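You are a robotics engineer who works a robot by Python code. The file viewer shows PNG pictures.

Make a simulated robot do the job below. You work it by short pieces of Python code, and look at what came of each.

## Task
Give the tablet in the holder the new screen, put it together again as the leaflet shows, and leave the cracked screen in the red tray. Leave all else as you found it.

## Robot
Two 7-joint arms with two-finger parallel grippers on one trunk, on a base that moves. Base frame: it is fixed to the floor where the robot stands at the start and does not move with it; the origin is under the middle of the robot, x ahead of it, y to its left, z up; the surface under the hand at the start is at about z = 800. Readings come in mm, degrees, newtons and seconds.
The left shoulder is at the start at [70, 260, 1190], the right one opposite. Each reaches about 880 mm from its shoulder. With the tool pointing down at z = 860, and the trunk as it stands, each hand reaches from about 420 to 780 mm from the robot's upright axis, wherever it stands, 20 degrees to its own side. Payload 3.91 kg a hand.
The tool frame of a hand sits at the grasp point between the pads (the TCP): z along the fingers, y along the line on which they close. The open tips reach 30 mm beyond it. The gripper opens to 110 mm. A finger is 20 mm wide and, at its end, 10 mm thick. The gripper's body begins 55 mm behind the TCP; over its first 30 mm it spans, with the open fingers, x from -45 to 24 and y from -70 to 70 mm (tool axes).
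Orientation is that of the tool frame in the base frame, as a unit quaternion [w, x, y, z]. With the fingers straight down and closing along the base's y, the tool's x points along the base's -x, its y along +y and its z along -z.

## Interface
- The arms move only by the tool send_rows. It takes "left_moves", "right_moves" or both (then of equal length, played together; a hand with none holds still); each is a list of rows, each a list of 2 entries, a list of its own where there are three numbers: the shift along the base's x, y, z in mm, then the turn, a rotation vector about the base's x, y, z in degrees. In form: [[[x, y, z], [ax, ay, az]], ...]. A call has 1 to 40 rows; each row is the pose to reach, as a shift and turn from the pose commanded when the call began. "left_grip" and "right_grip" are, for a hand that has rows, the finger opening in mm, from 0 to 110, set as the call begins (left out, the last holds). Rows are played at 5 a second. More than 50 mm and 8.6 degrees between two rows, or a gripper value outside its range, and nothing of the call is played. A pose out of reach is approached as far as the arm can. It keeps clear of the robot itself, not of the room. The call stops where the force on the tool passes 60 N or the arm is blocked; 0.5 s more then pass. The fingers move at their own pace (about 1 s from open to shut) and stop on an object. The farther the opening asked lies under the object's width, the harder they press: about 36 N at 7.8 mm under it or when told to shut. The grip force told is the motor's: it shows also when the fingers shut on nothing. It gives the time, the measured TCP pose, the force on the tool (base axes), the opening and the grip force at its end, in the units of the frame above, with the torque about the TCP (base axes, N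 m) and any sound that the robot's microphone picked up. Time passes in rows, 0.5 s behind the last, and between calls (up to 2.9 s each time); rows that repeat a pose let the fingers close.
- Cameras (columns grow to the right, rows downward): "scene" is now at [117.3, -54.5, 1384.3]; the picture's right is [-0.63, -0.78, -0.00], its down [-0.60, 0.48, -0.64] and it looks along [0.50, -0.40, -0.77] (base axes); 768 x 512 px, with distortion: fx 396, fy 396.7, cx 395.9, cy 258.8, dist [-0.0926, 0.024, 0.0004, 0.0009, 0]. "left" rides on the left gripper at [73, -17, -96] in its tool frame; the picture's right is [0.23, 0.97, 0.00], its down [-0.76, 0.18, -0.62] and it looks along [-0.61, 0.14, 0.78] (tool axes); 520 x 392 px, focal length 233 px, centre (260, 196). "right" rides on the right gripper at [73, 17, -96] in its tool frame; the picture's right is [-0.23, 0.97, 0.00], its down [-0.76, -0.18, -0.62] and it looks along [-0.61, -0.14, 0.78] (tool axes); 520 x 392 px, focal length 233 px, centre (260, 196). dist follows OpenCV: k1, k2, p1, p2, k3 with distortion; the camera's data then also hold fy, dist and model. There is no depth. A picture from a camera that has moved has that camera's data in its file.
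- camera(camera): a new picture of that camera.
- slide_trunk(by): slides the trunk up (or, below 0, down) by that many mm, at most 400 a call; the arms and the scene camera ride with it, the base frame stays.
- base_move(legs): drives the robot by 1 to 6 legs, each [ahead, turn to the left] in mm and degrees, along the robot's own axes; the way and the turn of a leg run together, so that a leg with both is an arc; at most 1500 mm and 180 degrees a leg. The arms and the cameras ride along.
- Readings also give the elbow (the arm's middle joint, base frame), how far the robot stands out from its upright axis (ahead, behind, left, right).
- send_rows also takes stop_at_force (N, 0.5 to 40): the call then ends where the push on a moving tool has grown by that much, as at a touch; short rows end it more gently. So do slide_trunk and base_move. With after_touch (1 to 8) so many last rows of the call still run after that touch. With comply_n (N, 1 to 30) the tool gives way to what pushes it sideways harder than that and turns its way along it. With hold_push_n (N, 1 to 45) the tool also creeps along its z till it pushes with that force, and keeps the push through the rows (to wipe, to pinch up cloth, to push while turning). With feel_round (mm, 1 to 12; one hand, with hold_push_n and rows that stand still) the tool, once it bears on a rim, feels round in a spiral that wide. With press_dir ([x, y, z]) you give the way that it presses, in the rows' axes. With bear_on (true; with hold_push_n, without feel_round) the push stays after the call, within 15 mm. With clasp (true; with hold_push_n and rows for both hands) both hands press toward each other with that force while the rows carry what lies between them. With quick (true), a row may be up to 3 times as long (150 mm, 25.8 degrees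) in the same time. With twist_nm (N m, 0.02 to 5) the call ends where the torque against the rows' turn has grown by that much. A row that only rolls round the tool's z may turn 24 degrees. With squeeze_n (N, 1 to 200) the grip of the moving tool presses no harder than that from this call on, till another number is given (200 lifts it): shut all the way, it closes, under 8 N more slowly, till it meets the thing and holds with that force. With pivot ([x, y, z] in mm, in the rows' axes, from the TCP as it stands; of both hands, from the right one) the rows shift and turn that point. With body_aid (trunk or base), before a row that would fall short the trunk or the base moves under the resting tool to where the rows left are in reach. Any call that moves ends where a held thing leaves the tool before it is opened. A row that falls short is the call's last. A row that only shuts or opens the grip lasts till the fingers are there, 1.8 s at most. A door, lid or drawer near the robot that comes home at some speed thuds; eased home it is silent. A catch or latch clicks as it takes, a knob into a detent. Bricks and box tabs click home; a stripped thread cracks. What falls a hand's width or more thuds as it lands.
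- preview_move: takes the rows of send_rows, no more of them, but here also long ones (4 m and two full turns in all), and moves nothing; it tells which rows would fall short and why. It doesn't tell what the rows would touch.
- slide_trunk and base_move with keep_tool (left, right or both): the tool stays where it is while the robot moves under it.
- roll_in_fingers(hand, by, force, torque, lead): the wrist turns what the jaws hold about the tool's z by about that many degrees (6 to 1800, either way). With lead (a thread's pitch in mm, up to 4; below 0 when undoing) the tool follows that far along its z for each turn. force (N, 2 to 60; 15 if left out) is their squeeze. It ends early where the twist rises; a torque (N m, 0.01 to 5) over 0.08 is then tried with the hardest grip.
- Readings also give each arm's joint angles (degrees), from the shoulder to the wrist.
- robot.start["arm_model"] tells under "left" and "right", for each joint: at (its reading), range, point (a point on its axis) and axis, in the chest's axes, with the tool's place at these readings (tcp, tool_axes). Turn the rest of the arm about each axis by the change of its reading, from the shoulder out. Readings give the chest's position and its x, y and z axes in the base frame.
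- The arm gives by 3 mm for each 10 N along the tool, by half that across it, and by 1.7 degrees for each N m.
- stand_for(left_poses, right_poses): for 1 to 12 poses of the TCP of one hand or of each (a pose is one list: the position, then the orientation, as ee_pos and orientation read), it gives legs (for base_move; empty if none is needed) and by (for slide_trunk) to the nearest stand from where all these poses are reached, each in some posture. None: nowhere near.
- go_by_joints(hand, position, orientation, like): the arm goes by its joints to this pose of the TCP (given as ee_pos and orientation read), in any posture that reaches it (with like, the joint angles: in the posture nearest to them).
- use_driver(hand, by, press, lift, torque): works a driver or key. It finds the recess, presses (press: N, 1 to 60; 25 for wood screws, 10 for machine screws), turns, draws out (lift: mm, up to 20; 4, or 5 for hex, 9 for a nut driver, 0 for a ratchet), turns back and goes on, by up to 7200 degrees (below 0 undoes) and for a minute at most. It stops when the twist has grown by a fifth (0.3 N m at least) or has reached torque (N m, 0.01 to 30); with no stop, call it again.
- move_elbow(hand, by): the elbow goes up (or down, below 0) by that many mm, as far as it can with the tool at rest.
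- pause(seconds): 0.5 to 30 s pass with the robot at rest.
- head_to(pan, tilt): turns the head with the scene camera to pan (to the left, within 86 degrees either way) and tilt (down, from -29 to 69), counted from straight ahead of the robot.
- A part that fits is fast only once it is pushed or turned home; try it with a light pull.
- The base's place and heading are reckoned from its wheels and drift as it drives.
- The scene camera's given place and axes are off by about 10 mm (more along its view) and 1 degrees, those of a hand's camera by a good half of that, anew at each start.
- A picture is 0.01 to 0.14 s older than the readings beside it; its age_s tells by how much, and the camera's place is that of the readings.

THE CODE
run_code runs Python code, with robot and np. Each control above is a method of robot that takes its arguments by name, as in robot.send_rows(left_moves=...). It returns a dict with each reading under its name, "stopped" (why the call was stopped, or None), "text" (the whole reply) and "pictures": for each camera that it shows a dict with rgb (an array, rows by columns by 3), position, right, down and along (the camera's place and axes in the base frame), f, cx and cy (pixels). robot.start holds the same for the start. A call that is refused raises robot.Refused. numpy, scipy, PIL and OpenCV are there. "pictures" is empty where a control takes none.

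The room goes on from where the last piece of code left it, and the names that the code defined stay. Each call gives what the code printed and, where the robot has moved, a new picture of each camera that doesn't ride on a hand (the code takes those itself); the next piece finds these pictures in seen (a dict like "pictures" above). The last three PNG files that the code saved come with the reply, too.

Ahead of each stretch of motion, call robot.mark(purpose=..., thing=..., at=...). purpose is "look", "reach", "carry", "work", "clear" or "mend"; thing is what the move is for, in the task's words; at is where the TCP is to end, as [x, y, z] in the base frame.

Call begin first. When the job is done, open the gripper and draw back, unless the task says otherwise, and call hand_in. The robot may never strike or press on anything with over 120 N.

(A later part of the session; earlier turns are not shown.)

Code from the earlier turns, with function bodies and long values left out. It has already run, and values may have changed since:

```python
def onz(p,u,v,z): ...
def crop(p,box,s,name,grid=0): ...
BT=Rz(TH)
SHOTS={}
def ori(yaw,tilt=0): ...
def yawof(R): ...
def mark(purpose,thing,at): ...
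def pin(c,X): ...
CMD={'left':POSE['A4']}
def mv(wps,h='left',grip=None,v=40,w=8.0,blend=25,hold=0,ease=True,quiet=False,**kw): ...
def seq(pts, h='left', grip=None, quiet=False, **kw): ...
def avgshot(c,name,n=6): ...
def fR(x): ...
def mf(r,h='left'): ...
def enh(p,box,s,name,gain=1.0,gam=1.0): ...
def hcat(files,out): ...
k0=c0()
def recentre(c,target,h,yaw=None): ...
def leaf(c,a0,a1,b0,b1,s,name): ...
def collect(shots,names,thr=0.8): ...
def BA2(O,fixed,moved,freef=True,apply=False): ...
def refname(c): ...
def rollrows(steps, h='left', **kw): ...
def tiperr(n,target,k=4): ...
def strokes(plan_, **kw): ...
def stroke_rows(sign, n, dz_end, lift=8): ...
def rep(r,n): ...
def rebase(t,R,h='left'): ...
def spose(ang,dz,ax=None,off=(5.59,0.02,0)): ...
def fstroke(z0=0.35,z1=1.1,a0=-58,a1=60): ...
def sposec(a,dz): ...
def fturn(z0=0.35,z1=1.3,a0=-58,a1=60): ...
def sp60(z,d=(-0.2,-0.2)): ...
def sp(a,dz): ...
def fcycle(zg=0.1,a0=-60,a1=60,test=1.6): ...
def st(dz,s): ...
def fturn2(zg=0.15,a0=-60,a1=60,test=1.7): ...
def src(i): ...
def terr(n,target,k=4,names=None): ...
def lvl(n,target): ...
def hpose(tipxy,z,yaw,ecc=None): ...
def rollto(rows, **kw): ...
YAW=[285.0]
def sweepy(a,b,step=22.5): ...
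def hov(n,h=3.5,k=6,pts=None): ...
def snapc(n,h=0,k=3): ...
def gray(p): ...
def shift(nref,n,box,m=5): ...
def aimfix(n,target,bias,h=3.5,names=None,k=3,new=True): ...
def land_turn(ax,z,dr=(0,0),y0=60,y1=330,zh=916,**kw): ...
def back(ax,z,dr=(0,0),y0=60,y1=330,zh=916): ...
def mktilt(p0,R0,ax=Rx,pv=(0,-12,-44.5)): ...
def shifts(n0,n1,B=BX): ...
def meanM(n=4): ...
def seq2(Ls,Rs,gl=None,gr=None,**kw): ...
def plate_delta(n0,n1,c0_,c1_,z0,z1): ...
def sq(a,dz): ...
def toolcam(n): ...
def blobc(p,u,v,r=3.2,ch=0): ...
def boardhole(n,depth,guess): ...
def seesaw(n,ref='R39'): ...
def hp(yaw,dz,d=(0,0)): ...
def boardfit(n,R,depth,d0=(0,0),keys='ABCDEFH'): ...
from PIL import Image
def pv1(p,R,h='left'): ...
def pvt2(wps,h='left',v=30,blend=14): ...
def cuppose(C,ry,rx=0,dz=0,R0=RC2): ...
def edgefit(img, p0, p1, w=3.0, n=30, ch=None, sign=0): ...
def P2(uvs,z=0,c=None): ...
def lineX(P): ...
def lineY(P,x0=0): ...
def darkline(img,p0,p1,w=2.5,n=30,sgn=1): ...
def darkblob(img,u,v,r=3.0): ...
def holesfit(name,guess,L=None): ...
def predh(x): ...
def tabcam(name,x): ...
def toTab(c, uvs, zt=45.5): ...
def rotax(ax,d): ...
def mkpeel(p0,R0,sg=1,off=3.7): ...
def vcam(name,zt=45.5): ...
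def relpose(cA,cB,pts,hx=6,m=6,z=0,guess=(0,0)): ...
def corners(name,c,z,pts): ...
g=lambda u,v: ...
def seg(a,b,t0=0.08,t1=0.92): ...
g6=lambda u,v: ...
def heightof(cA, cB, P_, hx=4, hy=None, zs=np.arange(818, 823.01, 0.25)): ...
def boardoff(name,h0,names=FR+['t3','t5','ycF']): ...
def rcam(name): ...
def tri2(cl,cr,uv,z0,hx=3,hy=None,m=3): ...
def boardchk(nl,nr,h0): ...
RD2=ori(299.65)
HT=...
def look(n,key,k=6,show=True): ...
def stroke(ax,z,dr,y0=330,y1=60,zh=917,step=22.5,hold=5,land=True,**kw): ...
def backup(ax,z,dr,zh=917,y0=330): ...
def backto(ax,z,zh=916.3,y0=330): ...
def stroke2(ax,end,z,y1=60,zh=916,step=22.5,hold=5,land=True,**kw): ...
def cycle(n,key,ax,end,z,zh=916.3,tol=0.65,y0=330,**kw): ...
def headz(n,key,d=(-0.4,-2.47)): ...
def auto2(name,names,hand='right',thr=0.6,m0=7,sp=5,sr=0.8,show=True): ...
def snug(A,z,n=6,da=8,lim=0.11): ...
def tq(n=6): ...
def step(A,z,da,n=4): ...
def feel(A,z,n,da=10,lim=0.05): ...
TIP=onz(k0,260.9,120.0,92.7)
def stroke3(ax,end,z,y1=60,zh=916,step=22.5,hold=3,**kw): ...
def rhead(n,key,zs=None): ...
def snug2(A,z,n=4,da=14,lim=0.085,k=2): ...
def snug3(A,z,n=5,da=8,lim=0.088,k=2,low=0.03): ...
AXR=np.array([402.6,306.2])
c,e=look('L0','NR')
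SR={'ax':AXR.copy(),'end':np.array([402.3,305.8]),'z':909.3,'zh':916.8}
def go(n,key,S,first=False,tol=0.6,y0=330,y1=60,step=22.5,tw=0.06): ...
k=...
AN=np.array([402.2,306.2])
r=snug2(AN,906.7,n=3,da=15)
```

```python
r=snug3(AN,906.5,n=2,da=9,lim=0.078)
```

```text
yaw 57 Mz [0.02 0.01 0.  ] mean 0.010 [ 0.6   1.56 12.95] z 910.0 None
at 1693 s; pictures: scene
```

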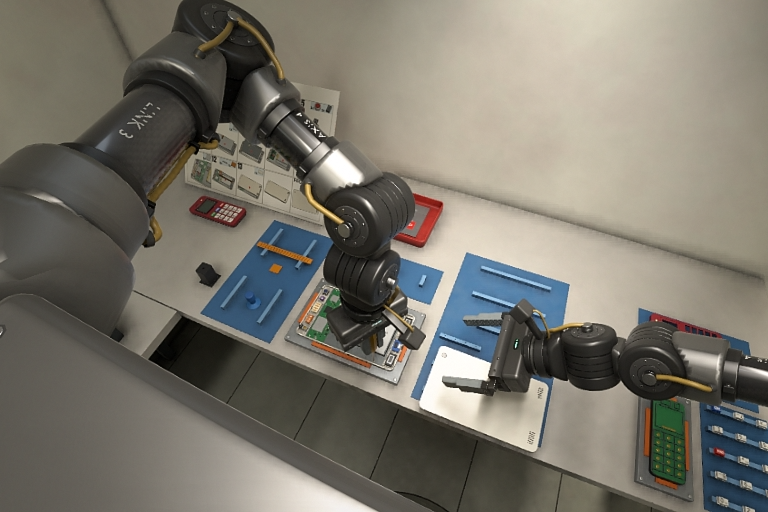

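```python
AXF=np.array([512.3,306.5])
y=YAW[0]; mark('work','screw',(AXF[0],AXF[1],909))
r=rollto([(AN,910.5,y),(AN,916,y)])
W=[(hpose((408,306.2),923,y+12)[0],ori(y+12)),(hpose((445,306.3),927,155)[0],ori(155)),(hpose((485,306.4),926,250)[0],ori(250)),hpose(AXF+[-1,0],919.5,325),hpose(AXF,916.6,330)]
print(pvt2(W))
r=mv(W,v=40,w=8.4,blend=6,hold=2); YAW[0]=330.
c,e=look('M0','FR'); hcat(['M0.png'],'a.png'); pa=avgshot('right','R105',12)
```

```text
35 every row is in reach
t=1701.0 left T=[512.79 306.46 915.3 ] yaw=329.9 z=[-0.004, 0.0, -1.0] F=[ 0.04 -0.31  0.2 ] M=[-0.0, -0.01, 0.01] w=13.0 gf=35.5 q=[84.6, 27.3, -109.3, 102.8, -69.8, -9.2, 137.1] stop=None
   left joints allow a turn about the tool's z of: [320.0, -30.0]
   meas-cmd [ 0.32  0.46 -1.3 ] [ 0.01  0.26 -0.1 ]
M0 camTCP-cmd [ 0.33 -0.25 -4.27] [0.01 0.21 0.04]
M0 true-cmd [ 0.68 -0.87 -1.85  0.58 -0.08  0.34] res px {'dotp': [0.1, 0.0], 'spF': [0.3, -0.2], 'red': [-0.0, -0.0], 'blue': [0.4, -1.1], 'chNL': [-0.1, 0.1], 'chFR': [0.5, -0.4], 'smd1': [0.2, -0.2], 't1': [-0.3, 0.2], 't2': [-0.3, 0.2], 't3': [-0.5, 0.3], 't6': [-0.0, 0.5]}
   M0 yaw 330 tip-head [-0.04  0.63  2.16] cmd tip [512.3 306.5 916.6]
at 1701 s; pictures: scene, a.png
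```

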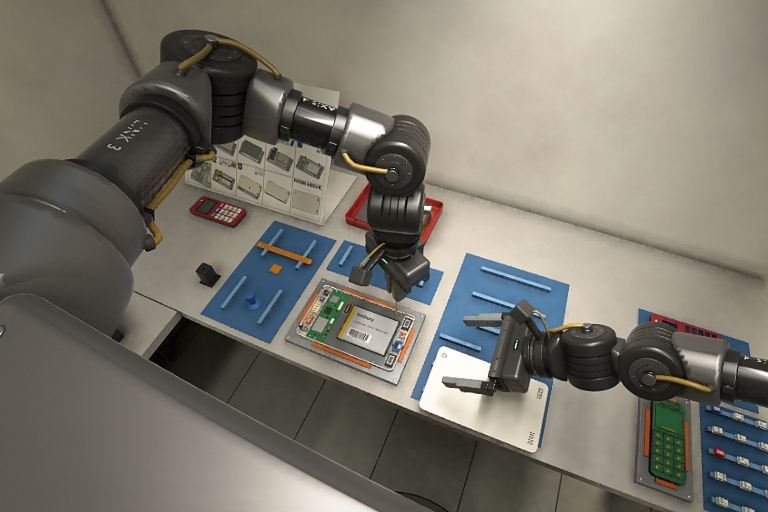

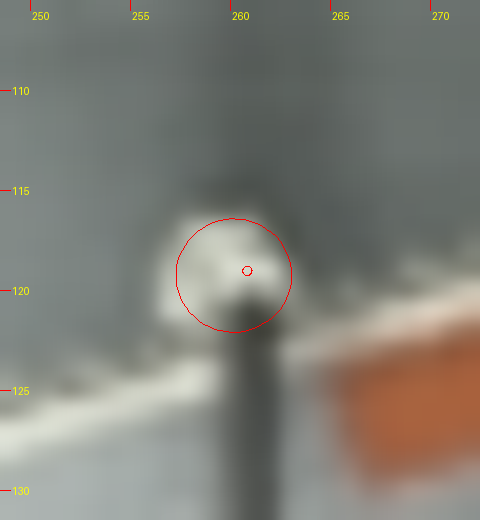

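```python
HT['FR']=onz(c,259.7,119.2,819.9); print(HT['FR'])
SF={'ax':AXF.copy(),'end':np.array([512.4,305.1]),'z':909.4,'zh':916.6,'bias':np.array([0,0,0.])}
r=go('M1','FR',SF,first=True,tol=0.5); print(SF)
if r and SF['ok']: r=go('M2','FR',SF,tol=0.85); print(SF); hcat(['M1h.png','M1.png','M2h.png','M2.png'],'a.png')
elif r: hcat(['M1h.png','M1.png'],'a.png')
```

```text
[512.69 305.22 819.9 ]
M1h camTCP-cmd [ 0.33 -0.25 -4.27] [0.01 0.21 0.04]
   M1h yaw 330 tip-head [0.17 1.01 2.16] cmd tip [512.3 306.5 916.6]
M1h camTCP-cmd [-0.2  -0.18 -4.17] [ 0.    0.22 -0.1 ]
   M1h yaw 330 tip-head [-0.42  0.66  1.69] cmd tip [512.21 305.95 916.2 ]
  end yaw 60.0 F [0.05 1.26 9.26] Mz 0.06 stop  heard None
M1 camTCP-cmd [-0.76 -1.71 -1.14] [ 0.29 -0.01 -0.32]
   M1 yaw 60 tip-head [ 0.    0.01 -2.81] cmd tip [512.4 305.1 909.4]
{'ax': array([512.21, 305.95]), 'end': array([512.41, 305.29]), 'z': np.float64(909.1089999999999), 'zh': 916.27, 'bias': array([0., 0., 0.]), 'ok': True}
M2h camTCP-cmd [ 0.04 -1.12 -3.01] [ 0.25 -0.04 -0.3 ]
   M2h yaw 330 tip-head [0.16 0.66 1.95] cmd tip [512.21 305.95 916.27]
  end yaw 60.0 F [-0.37  0.47  6.54] Mz 0.02 stop  heard None
M2 camTCP-cmd [ 0.65 -0.81  0.38] [ 0.06 -0.05 -0.26]
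   M2 yaw 60 tip-head [ 0.    0.   -2.83] cmd tip [512.41 305.29 909.11]
{'ax': array([512.14, 305.68]), 'end': array([512.35, 305.36]), 'z': np.float64(908.41), 'zh': 915.9399999999999, 'bias': array([0., 0., 0.]), 'ok': True}
at 1713 s; pictures: scene, a.png
```

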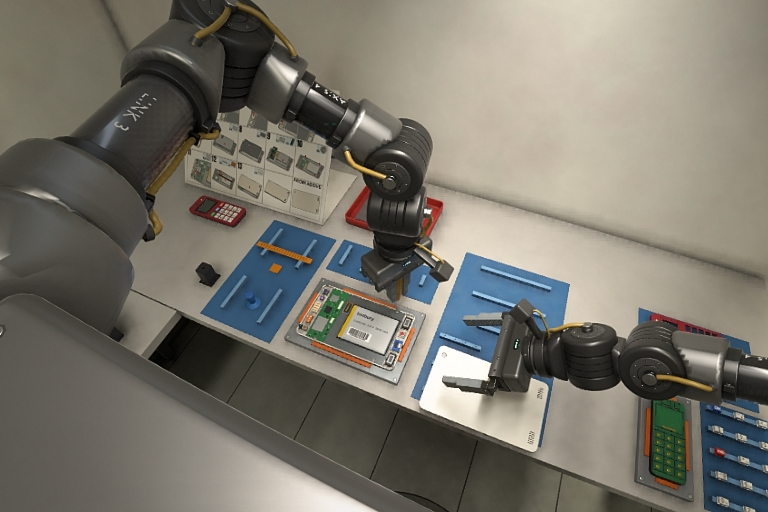

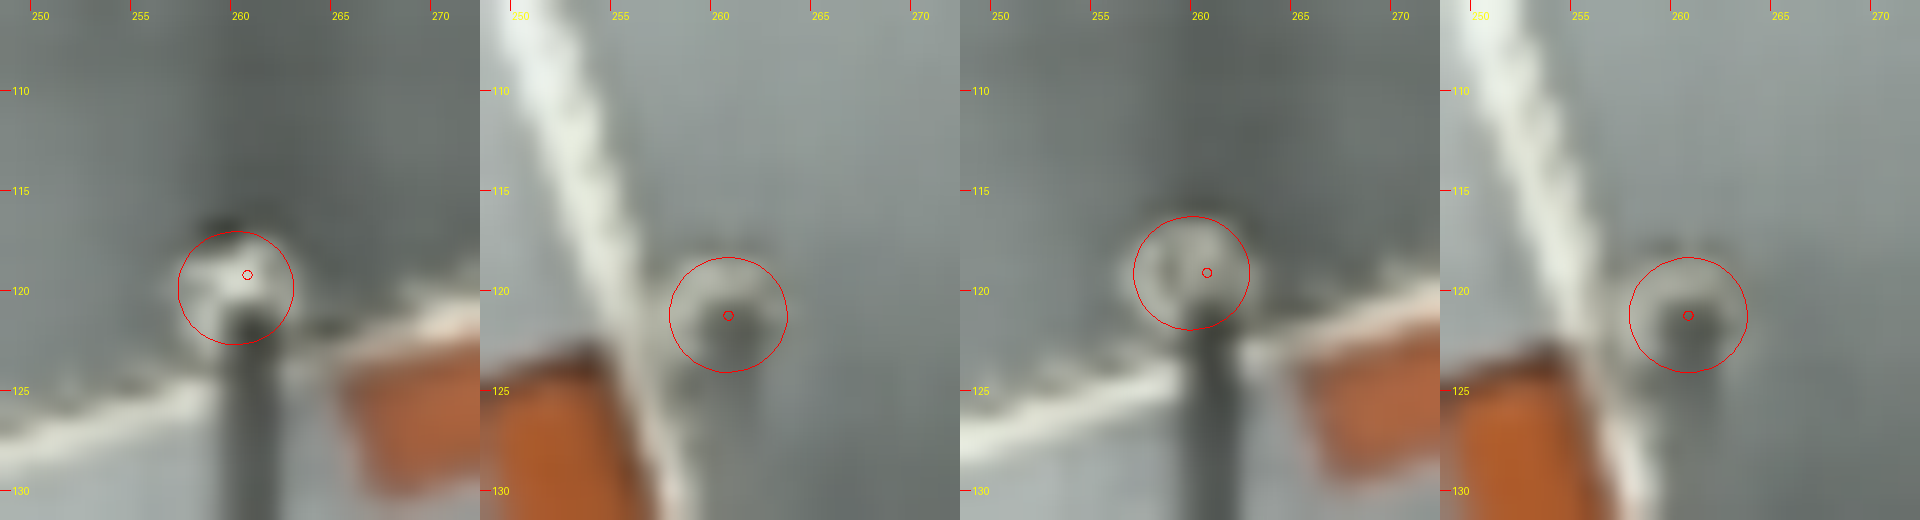

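```python
for k in (3,4,5,6):
    r=go('M%d'%k,'FR',SF,tol=0.85,step=22.5 if k<6 else 15); print(SF)
    if not(r and SF['ok']): break
pb=avgshot('right','R106',12)
for n in ('R105','R106'): enh(SHOTS[n],(292,35,314,59),20,n+'.png',0.8,1.0)
hcat(['R105.png','R106.png']+(['M%d.png'%k] if r else []),'a.png'); print(HT['FR'],YAW)
```

```text
M3h camTCP-cmd [ 1.34 -0.28 -2.63] [ 0.15 -0.14 -0.19]
   M3h yaw 330 tip-head [-0.43  0.42  2.24] cmd tip [512.14 305.68 915.94]
  end yaw 60.0 F [-0.33  1.15 10.1 ] Mz 0.01 stop  heard None
M3 camTCP-cmd [-0.52 -1.58  0.2 ] [ 0.21 -0.13 -0.3 ]
   M3 yaw 60 tip-head [-0.03  0.19 -2.99] cmd tip [512.35 305.36 908.41]
{'ax': array([512.31, 305.52]), 'end': array([512.3 , 305.53]), 'z': np.float64(908.245), 'zh': 915.6099999999999, 'bias': array([0., 0., 0.]), 'ok': True}
M4h camTCP-cmd [ 0.38 -1.62 -2.15] [-0.02  0.36 -0.27]
   M4h yaw 330 tip-head [-0.56 -1.1   1.51] cmd tip [512.31 305.52 915.61]
M4h camTCP-cmd [ 1.46 -0.96 -2.89] [ 0.04  0.29 -0.2 ]
   M4h yaw 330 tip-head [0.05 0.55 1.78] cmd tip [512.62 306.12 915.21]
  end yaw 60.0 F [-0.23  1.19  8.56] Mz 0.03 stop  heard None
M4 camTCP-cmd [ 0.48 -0.88  0.58] [ 0.27  0.05 -0.29]
   M4 yaw 60 tip-head [-0.07  0.01 -2.6 ] cmd tip [512.3  305.53 908.25]
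{'ax': array([512.54, 305.95]), 'end': array([512.27, 305.71]), 'z': np.float64(907.849), 'zh': 915.2799999999999, 'bias': array([0., 0., 0.]), 'ok': True}
M5h camTCP-cmd [ 0.19  0.23 -2.45] [-0.05  0.15 -0.08]
   M5h yaw 330 tip-head [-0.16 -0.78  1.77] cmd tip [512.54 305.95 915.28]
  end yaw 60.0 F [-0.03  0.72  9.6 ] Mz 0.00 stop  heard None
M5 camTCP-cmd [ 0.07 -0.57  0.92] [ 0.17 -0.12 -0.33]
   M5 yaw 60 tip-head [-0.11 -0.03 -2.81] cmd tip [512.27 305.71 907.85]
{'ax': array([512.6 , 306.27]), 'end': array([512.26, 305.82]), 'z': np.float64(907.609), 'zh': 914.9499999999998, 'bias': array([0., 0., 0.]), 'ok': True}
M6h camTCP-cmd [-0.01 -0.11 -2.17] [ 0.09  0.07 -0.16]
   M6h yaw 330 tip-head [0.27 0.27 2.23] cmd tip [512.6  306.27 914.95]
  end yaw 60.0 F [-0.76  0.52 10.27] Mz 0.04 stop  heard None
M6 camTCP-cmd [-0.52 -0.73  1.85] [-0.35  0.01  0.01]
   M6 yaw 60 tip-head [-0.07  0.04 -2.93] cmd tip [512.26 305.82 907.61]
{'ax': array([512.49, 306.16]), 'end': array([512.15, 305.9 ]), 'z': np.float64(907.4695), 'zh': 914.6199999999998, 'bias': array([0., 0., 0.]), 'ok': True}
[512.69 305.22 817.92] [60.0]
at 1745 s; pictures: scene, M5.png, M6h.png, a.png
```

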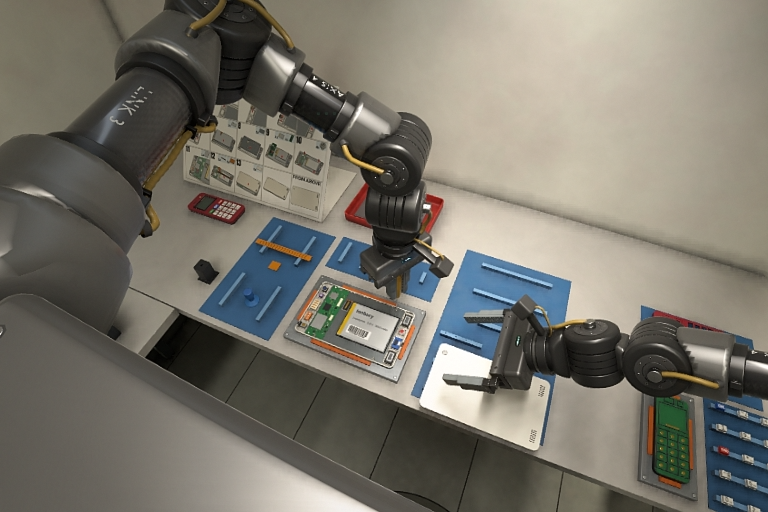

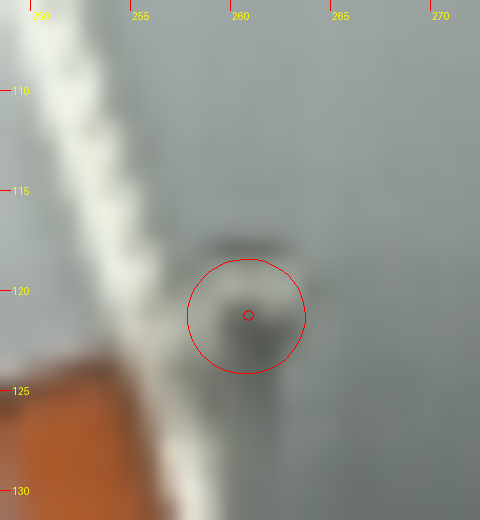

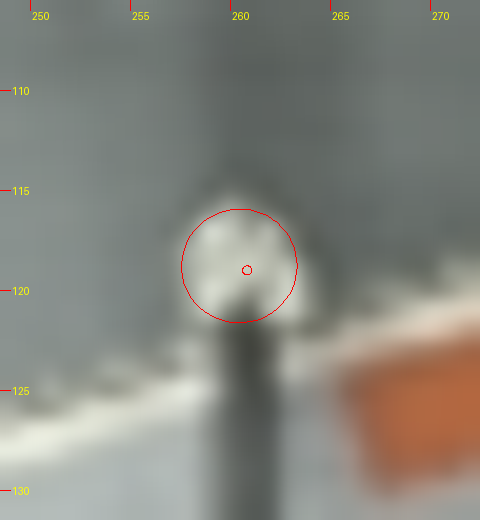

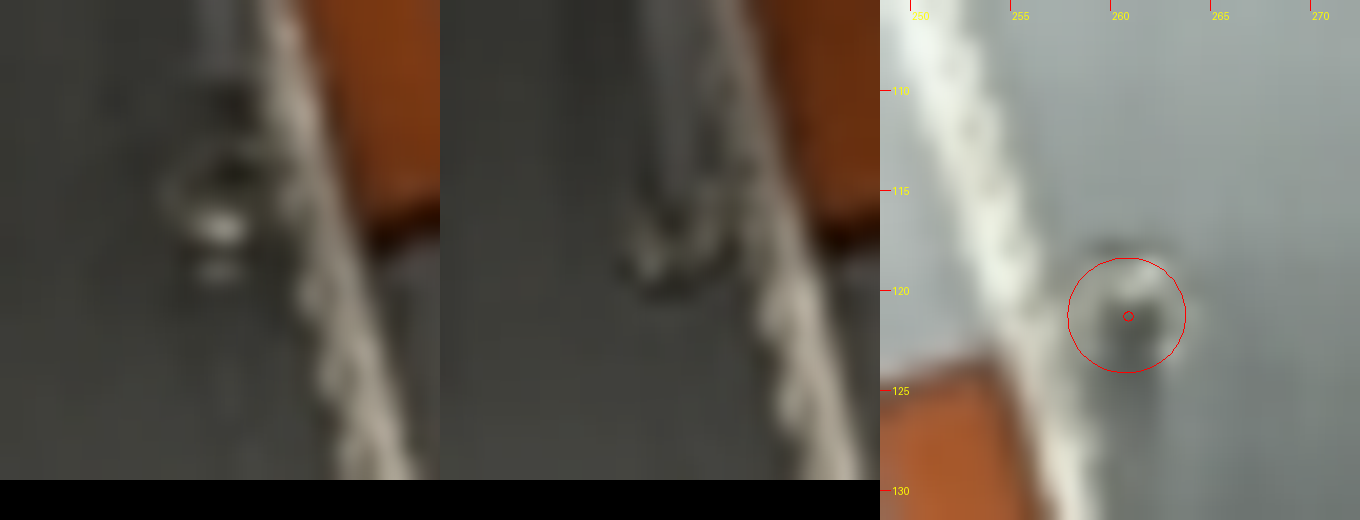

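```python
SF['z']-=0.3
r=go('M7','FR',SF,tol=0.85,step=8,tw=0.055); print(SF,YAW)
if r and r['stopped']:
    AN=np.array([512.3,306.0]); r=snug2(AN,906.5,n=3,da=15)
hcat(['M7h.png','M7.png'],'a.png')
```

```text
M7h camTCP-cmd [ 0.57 -1.2  -1.63] [-0.08  0.11 -0.09]
   M7h yaw 330 tip-head [-0.73 -1.07  2.54] cmd tip [512.49 306.16 914.62]
M7h camTCP-cmd [ 0.89 -1.28 -2.88] [ 0.03  0.2  -0.17]
   M7h yaw 330 tip-head [0.56 0.13 1.89] cmd tip [512.9  306.74 914.22]
(cmd reset) stopped in row 17 (left hand): the torque grew by the amount asked; the commanded pose is now the measured one
  end yaw 230.2 F [ 0.02  0.61 -0.1 ] Mz 0.01 stop stopped in row 17 (left hand): the torque grew by the amount heard None
M7 camTCP-cmd [ 0.73  0.92 -1.85] [ 0.02  0.05 -0.01]
   M7 yaw 230 tip-head [ 0.96  0.01 -1.37] cmd tip [512.9 305.  910.1]
{'ax': array([512.79, 306.58]), 'end': array([512.15, 305.9 ]), 'z': np.float64(907.1695000000001), 'zh': 914.6199999999998, 'bias': array([0., 0., 0.]), 'ok': False} [np.float64(230.21079862196598)]
yaw 215 Mz [ 0.06 -0.03  0.01] mean 0.013 [ 0.04 -0.1  10.41] z 910.0 None
yaw 200 Mz [0.06 0.04 0.05] mean 0.050 [-0.71 -0.81 10.15] z 910.0 None
yaw 185 Mz [0.12 0.06 0.09] mean 0.090 [-0.3  -0.07 10.02] z 910.0 None
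at 1760 s; pictures: scene, a.png
```

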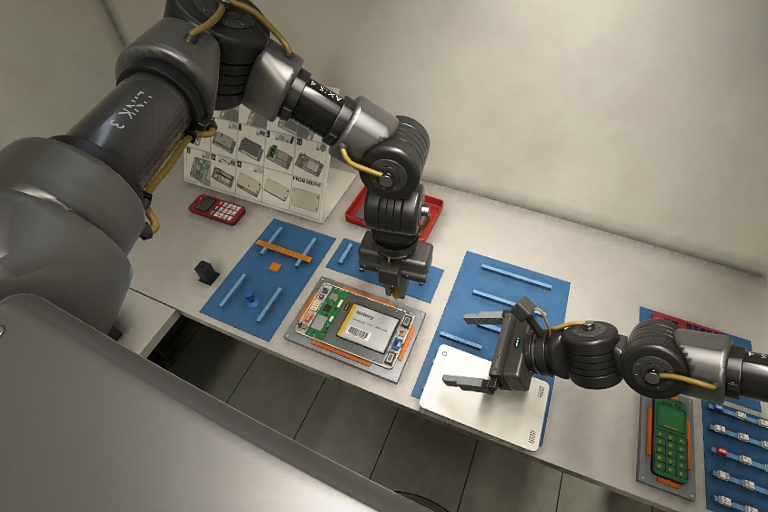

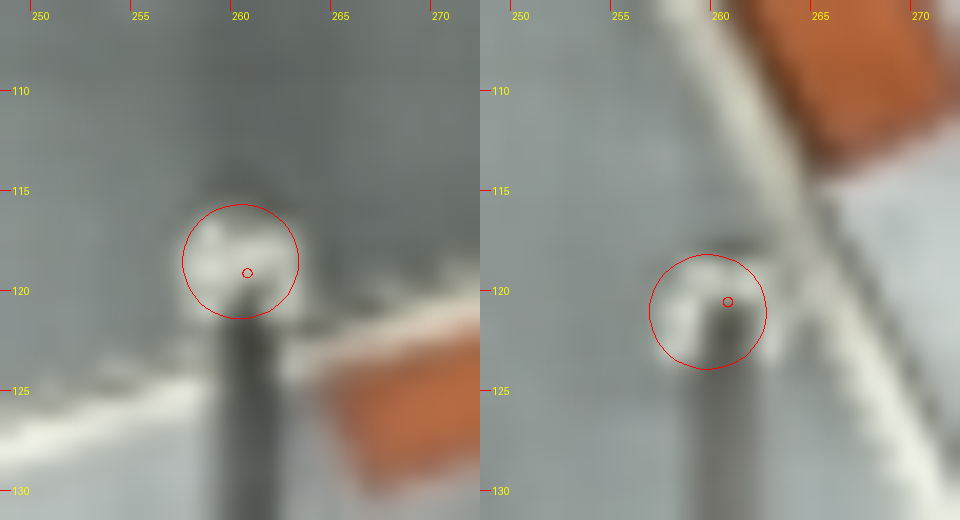

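```python
r=snug3(AN,906.2,n=2,da=10,lim=0.105)
```

```text
yaw 175 Mz [-0.03  0.    0.02] mean -0.003 [ 0.17 -0.66 10.14] z 910.9 None
at 1762 s; pictures: scene
```

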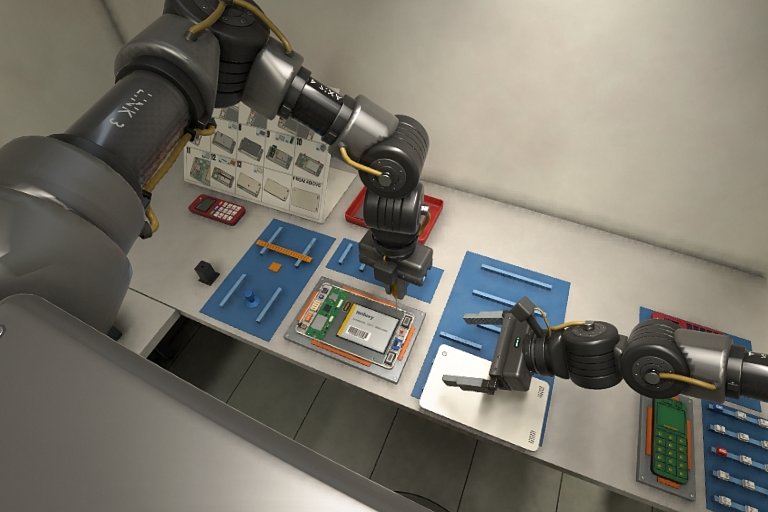

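```python
import re
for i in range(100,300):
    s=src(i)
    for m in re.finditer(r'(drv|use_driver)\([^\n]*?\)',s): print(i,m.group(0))
for n in ('H22','G1'):
    print(n,SHOTS[n]['cmd'][0],yawof(SHOTS[n]['cmd'][1]),SHOTS[n]['tcp'])
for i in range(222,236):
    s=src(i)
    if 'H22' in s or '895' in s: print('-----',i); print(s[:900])
```

```text
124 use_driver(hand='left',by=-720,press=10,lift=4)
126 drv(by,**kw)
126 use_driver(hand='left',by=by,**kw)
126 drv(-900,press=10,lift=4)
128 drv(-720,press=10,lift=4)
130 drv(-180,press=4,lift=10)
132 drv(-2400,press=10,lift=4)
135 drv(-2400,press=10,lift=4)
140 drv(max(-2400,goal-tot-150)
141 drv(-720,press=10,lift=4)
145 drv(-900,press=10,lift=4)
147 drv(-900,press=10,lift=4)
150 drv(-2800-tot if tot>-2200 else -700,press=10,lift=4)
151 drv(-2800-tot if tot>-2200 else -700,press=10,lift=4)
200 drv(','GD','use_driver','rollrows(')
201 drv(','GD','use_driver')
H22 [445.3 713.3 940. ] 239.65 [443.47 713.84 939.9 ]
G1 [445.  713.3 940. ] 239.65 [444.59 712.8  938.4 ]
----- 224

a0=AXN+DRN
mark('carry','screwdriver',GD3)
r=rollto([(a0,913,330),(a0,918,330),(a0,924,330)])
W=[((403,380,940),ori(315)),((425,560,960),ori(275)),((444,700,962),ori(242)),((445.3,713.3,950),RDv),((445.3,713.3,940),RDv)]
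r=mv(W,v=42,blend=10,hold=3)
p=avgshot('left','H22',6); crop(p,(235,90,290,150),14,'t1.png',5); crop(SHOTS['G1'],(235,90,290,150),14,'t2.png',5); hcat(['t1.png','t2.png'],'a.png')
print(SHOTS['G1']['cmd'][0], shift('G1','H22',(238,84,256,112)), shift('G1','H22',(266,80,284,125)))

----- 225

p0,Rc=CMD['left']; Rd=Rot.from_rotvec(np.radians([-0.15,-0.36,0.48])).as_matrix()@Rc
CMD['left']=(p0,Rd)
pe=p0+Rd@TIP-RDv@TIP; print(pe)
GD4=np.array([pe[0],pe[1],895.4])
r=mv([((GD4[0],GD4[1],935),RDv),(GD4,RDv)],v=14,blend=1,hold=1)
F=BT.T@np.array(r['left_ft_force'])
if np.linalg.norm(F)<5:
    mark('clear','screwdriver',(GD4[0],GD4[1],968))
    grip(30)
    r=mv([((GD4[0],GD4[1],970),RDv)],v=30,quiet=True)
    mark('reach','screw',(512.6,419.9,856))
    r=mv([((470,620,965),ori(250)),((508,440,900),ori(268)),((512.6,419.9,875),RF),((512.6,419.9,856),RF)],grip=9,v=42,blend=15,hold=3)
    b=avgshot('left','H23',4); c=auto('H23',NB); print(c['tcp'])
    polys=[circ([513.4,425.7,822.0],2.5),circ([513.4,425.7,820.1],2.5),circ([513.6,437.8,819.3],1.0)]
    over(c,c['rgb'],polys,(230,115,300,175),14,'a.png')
at 1762 s; pictures: none, as the robot has not moved
```

```python
mark('carry','screwdriver',(444.7,713.5,895))
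y=YAW[0]; r=rollto([(AN,911,y),(AN,917,y)])
W=[((511,312,928),ori(y+8)),((500,400,948),ori(215)),((468,600,964),ori(275)),((445,708,960),ori(298)),((444.4,713.8,950),RD2),((444.4,713.8,940),RD2)]
print(pvt2(W))
r=mv(W,v=42,w=8.4,blend=10,hold=3)
p=avgshot('left','N0',8)
print('tip px',pin(k0,TIP),'hole should be',pin(k0,[TIP[0],TIP[1],99.8]))
crop(p,(235,90,290,150),14,'t1.png',5); crop(SHOTS['J1'],(235,90,290,150),14,'t2.png',5); hcat(['t1.png','t2.png'],'a.png')
```

```text
17 every row is in reach
t=1766.6 left T=[444.59 716.37 939.7 ] yaw=299.4 z=[-0.002, -0.0, -1.0] F=[-0.2   0.55 -0.1 ] M=[-0.06, -0.04, -0.02] w=13.0 gf=36.2 q=[95.7, 77.8, -118.2, 91.5, -67.4, 0.6, 45.3] stop=None
   left joints allow a turn about the tool's z of: [220.0, -120.0]
   meas-cmd [ 0.19  2.57 -0.3 ] [-0.02  0.11 -0.2 ]
N0 camTCP-cmd [ 0.33  2.59 -2.95] [ 0.11  0.05 -0.3 ]
tip px [260.9 120. ] hole should be [260.88 116.91]
at 1767 s; pictures: scene, a.png
```

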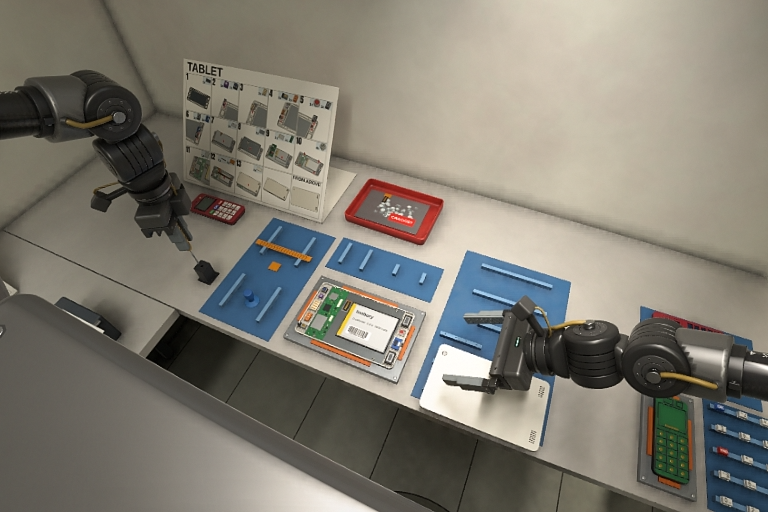

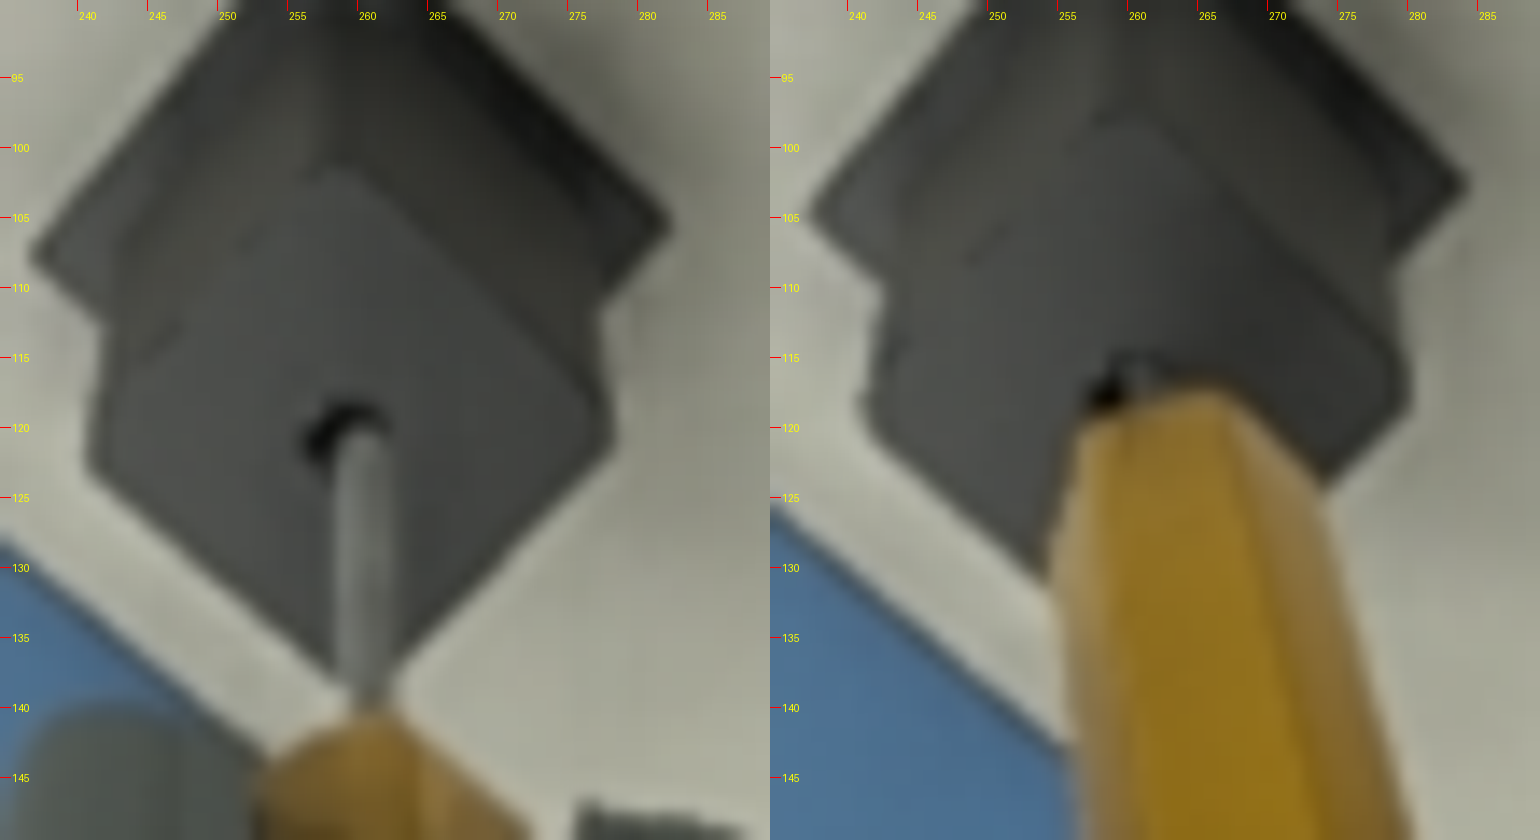

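```python
def holeoff(uv,depth): 
    d=onz(k0,uv[0],uv[1],depth)-TIP; return (CMD['left'][1]@d)[:2]
d=holeoff((259.4,121.0),99.3); print(d)
P=CMD['left'][0]+[0.7*d[0],-0.7,0]
r=seq([(P+[0,0,z],RD2) for z in (-1,-2.5,-3,-3,-3)])
p=avgshot('left','N1',8); print('hole should be',pin(k0,[TIP[0],TIP[1],96.3]))
enh(p,(245,105,277,135),24,'a.png',0.8,1.0); crop(p,(245,105,277,135),24,'b.png',5)
```

```text
[ 1.38 -3.47]
t=1767.7 left T=[444.8  714.39 937.  ] yaw=299.4 z=[-0.004, -0.001, -1.0] F=[0.16 0.27 0.  ] M=[-0.02, -0.03, 0.02] w=13.0 gf=36.0 q=[95.1, 77.4, -118.3, 91.4, -66.8, 0.5, 45.5] stop=None
   left joints allow a turn about the tool's z of: [220.0, -120.0]
   meas-cmd [-0.56  1.29  0.  ] [-0.04  0.23 -0.24]
N1 camTCP-cmd [ 1.13  1.09 -1.77] [-0.03  0.11 -0.27]
hole should be [260.89 118.41]
at 1768 s; pictures: scene, a.png, b.png
```

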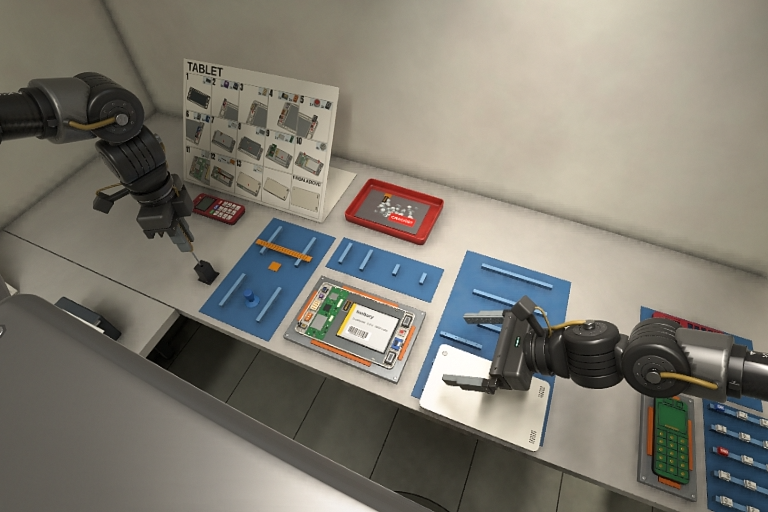

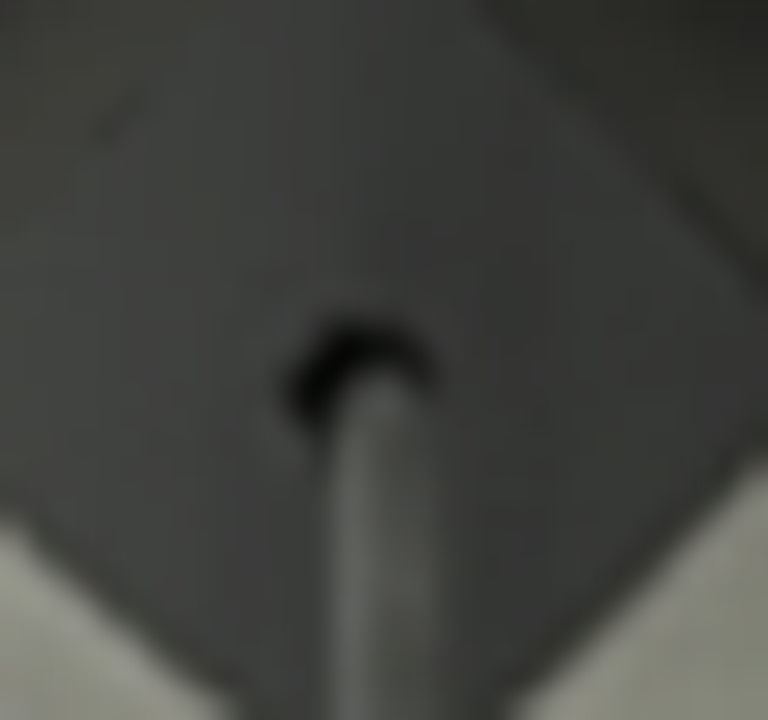

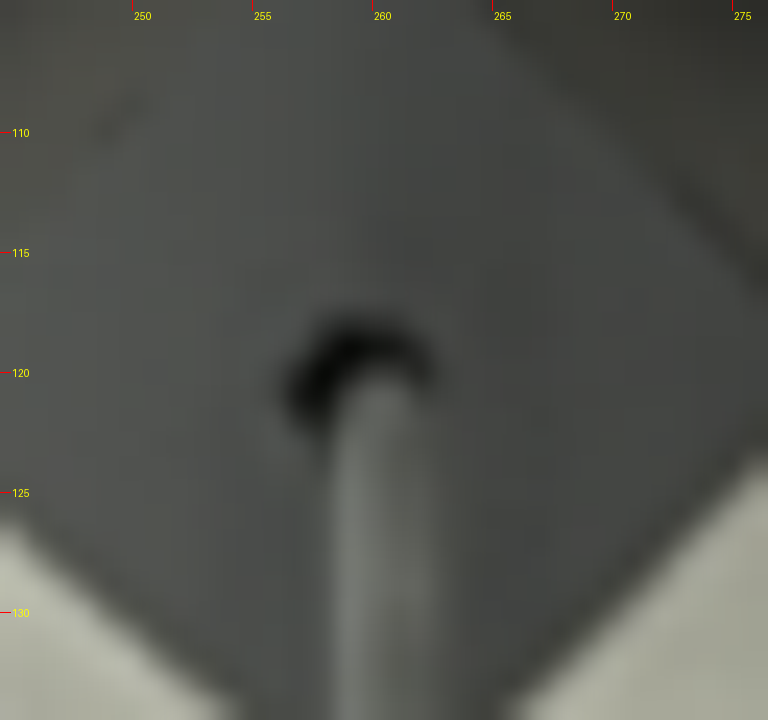

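```python
d=holeoff((259.9,120.6),96.3); print(d)
P=CMD['left'][0]+[0.6*d[0],0.75*d[1],0]
r=seq([(P+[0,0,z],RD2) for z in (-0.5,-1.5,-3,-5.5,-8,-8)],stop_at_force=5)
p=avgshot('left','N2',4); crop(p,(245,105,277,135),18,'a.png',5)
F=BT.T@np.array(r['left_ft_force'])
if not r['stopped'] and np.linalg.norm(F)<3:
    r=mv([((P[0],P[1],895.4),RD2)],v=8,hold=1,stop_at_force=5)
    p=avgshot('left','N3',4); crop(p,(215,100,315,240),6,'t1.png',10); crop(SHOTS['J3'],(215,100,315,240),6,'t2.png',10); hcat(['t1.png','t2.png'],'b.png')
```

```text
[ 0.67 -2.02]
t=1769.1 left T=[446.06 712.   928.2 ] yaw=299.4 z=[-0.004, -0.001, -1.0] F=[ 0.37  0.33 -0.6 ] M=[-0.0, 0.03, 0.05] w=13.0 gf=36.3 q=[93.8, 76.9, -118.4, 91.1, -65.4, 0.4, 45.8] stop=None
   left joints allow a turn about the tool's z of: [220.0, -120.0]
   meas-cmd [ 0.3   0.42 -0.8 ] [-0.04  0.23 -0.24]
N2 camTCP-cmd [ 0.76  0.14 -1.97] [ 0.11  0.07 -0.41]
t=1771.7 left T=[445.02 712.41 895.1 ] yaw=299.4 z=[-0.004, -0.001, -1.0] F=[-0.04  0.31  1.  ] M=[-0.03, -0.03, 0.01] w=13.0 gf=35.5 q=[88.3, 74.8, -119.2, 88.4, -59.3, 0.3, 45.5] stop=None
   left joints allow a turn about the tool's z of: [220.0, -130.0]
   meas-cmd [-0.74  0.83 -0.3 ] [-0.04  0.23 -0.24]
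N3 camTCP-cmd [ 1.09 -0.29 -1.75] [ 0.    0.17 -0.37]
at 1772 s; pictures: scene, a.png, b.png
```

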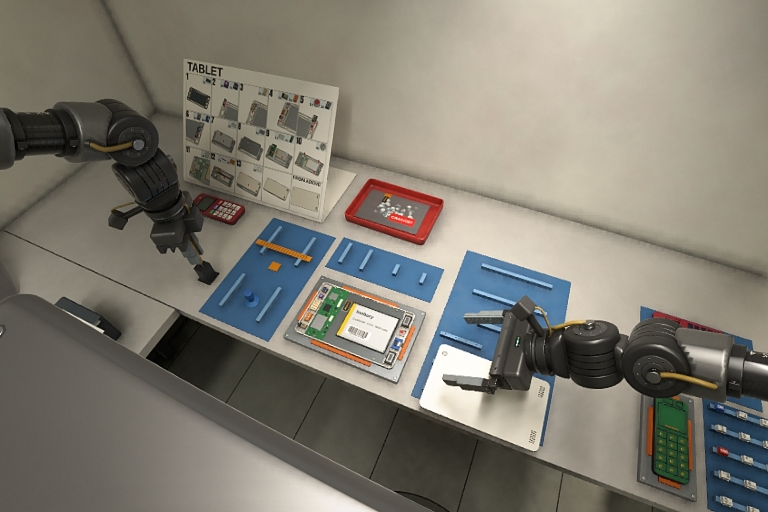

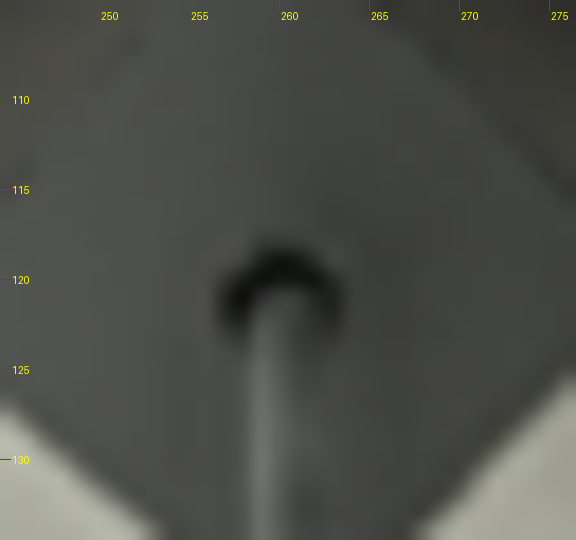

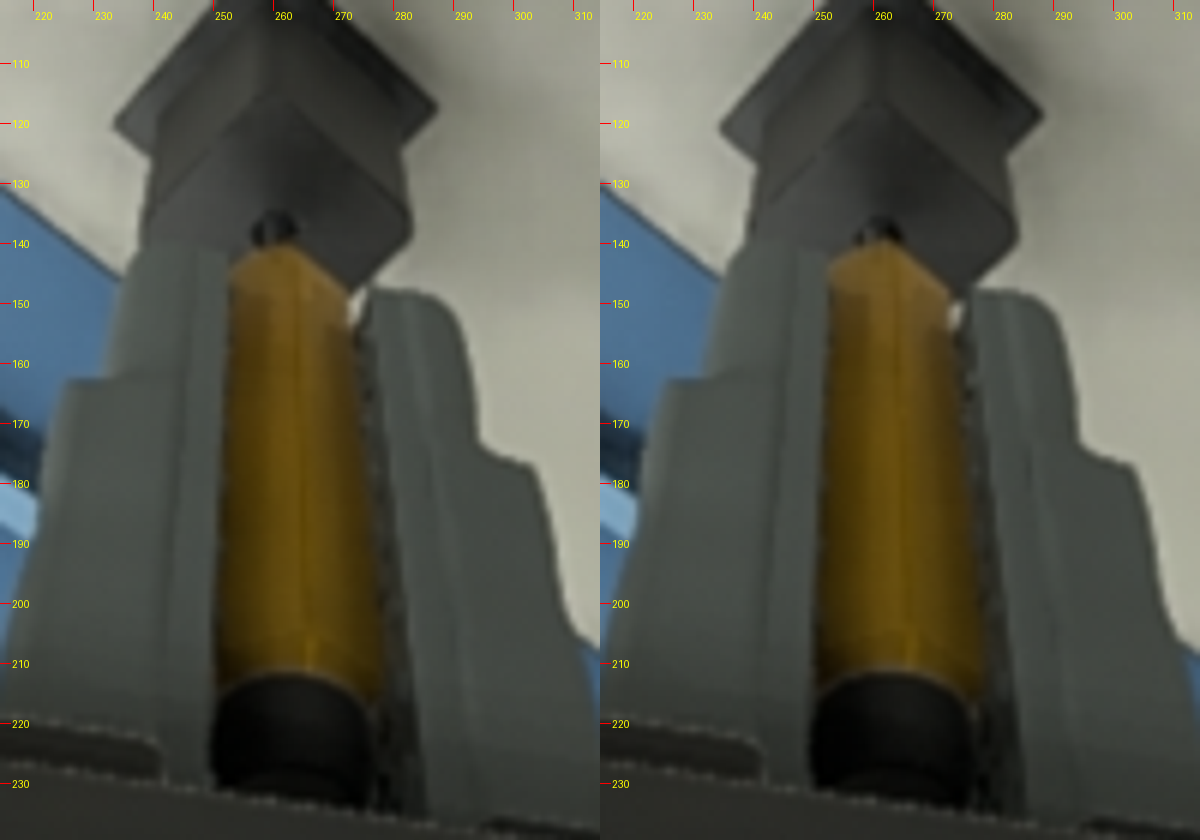

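```python
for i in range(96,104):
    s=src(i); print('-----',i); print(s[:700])
print({k:(SHOTS[k]['cmd'][0].round(1),round(yawof(SHOTS[k]['R']))) for k in ('C0','C1','C2','C3','C4','C5','C6','C7','C9','C14','C16','I56') if k in SHOTS})
Image.fromarray(SHOTS['C1']['rgb']).resize((1560,1176),Image.LANCZOS).save('a.png')
crop(SHOTS['R25'],(130,0,400,260),4,'b.png',20)
crop(SHOTS['R26'],(200,10,340,130),8,'c.png',10)
```

```text
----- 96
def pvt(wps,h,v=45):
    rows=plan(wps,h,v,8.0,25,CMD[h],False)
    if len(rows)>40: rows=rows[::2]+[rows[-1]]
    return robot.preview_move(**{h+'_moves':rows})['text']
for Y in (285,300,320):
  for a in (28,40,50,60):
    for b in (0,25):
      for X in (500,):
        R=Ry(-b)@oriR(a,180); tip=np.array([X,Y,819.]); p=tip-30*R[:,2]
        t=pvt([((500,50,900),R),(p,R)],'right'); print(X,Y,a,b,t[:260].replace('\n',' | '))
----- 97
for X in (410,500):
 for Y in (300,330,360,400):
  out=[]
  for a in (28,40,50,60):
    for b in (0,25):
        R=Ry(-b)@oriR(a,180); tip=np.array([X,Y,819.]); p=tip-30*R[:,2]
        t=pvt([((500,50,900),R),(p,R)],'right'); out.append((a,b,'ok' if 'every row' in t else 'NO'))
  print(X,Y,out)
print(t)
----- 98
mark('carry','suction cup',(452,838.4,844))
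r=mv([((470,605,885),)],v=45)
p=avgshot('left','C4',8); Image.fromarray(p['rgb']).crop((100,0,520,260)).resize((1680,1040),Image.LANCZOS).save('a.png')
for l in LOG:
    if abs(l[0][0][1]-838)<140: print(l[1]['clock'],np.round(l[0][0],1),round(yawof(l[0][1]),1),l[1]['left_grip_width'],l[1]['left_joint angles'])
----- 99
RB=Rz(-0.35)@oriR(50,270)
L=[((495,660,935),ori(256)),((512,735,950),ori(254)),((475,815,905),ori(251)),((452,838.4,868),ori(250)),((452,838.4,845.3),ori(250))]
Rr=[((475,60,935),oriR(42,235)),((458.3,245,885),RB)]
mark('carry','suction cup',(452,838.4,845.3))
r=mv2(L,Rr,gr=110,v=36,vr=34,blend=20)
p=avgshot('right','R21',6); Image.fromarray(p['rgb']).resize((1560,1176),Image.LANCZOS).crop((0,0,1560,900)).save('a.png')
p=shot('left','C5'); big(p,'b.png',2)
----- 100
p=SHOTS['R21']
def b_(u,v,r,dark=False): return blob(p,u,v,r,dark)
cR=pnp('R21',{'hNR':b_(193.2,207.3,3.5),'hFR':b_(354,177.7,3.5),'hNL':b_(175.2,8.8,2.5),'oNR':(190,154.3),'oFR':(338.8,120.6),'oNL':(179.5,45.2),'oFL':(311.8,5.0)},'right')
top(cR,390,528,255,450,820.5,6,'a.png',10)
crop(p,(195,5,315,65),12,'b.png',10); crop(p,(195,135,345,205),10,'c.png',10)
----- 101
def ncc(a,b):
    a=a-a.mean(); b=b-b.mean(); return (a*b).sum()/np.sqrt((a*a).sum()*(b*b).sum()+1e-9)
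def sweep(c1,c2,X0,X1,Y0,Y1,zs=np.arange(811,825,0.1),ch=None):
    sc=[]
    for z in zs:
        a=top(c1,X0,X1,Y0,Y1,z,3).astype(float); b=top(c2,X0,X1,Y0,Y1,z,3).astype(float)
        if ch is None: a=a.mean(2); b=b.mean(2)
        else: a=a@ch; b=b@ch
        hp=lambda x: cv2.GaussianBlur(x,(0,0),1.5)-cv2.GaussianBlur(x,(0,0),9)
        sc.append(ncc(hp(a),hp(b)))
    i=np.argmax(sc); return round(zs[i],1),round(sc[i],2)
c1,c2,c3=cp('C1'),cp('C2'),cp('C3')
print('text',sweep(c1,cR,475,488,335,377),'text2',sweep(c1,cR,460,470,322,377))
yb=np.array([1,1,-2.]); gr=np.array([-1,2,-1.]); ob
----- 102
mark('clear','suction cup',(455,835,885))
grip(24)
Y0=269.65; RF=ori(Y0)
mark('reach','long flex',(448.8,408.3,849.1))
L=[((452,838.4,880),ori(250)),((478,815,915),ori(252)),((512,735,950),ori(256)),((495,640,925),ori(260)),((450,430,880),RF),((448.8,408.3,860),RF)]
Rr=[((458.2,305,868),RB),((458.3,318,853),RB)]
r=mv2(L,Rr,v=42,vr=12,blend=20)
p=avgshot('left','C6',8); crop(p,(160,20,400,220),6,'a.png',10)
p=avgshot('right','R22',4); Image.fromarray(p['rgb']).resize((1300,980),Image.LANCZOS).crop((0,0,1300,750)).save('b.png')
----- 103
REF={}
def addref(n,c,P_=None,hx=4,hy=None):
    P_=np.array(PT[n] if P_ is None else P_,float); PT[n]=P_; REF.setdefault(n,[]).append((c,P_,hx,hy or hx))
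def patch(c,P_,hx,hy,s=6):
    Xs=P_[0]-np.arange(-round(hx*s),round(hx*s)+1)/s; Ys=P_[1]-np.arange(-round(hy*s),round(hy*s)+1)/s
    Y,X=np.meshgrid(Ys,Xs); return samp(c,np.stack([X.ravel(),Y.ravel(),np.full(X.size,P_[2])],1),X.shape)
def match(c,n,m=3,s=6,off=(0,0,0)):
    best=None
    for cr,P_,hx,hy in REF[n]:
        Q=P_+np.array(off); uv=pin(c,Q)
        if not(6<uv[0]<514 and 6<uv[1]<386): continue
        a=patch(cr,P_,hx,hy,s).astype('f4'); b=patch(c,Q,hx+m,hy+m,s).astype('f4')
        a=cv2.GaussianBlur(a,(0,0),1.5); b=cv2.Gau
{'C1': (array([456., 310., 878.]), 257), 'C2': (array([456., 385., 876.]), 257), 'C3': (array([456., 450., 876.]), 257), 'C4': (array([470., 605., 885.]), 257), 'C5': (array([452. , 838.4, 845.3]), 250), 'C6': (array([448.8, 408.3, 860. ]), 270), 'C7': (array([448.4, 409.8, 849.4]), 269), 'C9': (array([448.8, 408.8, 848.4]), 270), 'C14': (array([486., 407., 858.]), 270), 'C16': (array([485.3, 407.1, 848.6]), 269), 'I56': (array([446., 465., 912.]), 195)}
at 1772 s; pictures: a.png, b.png, c.png
```

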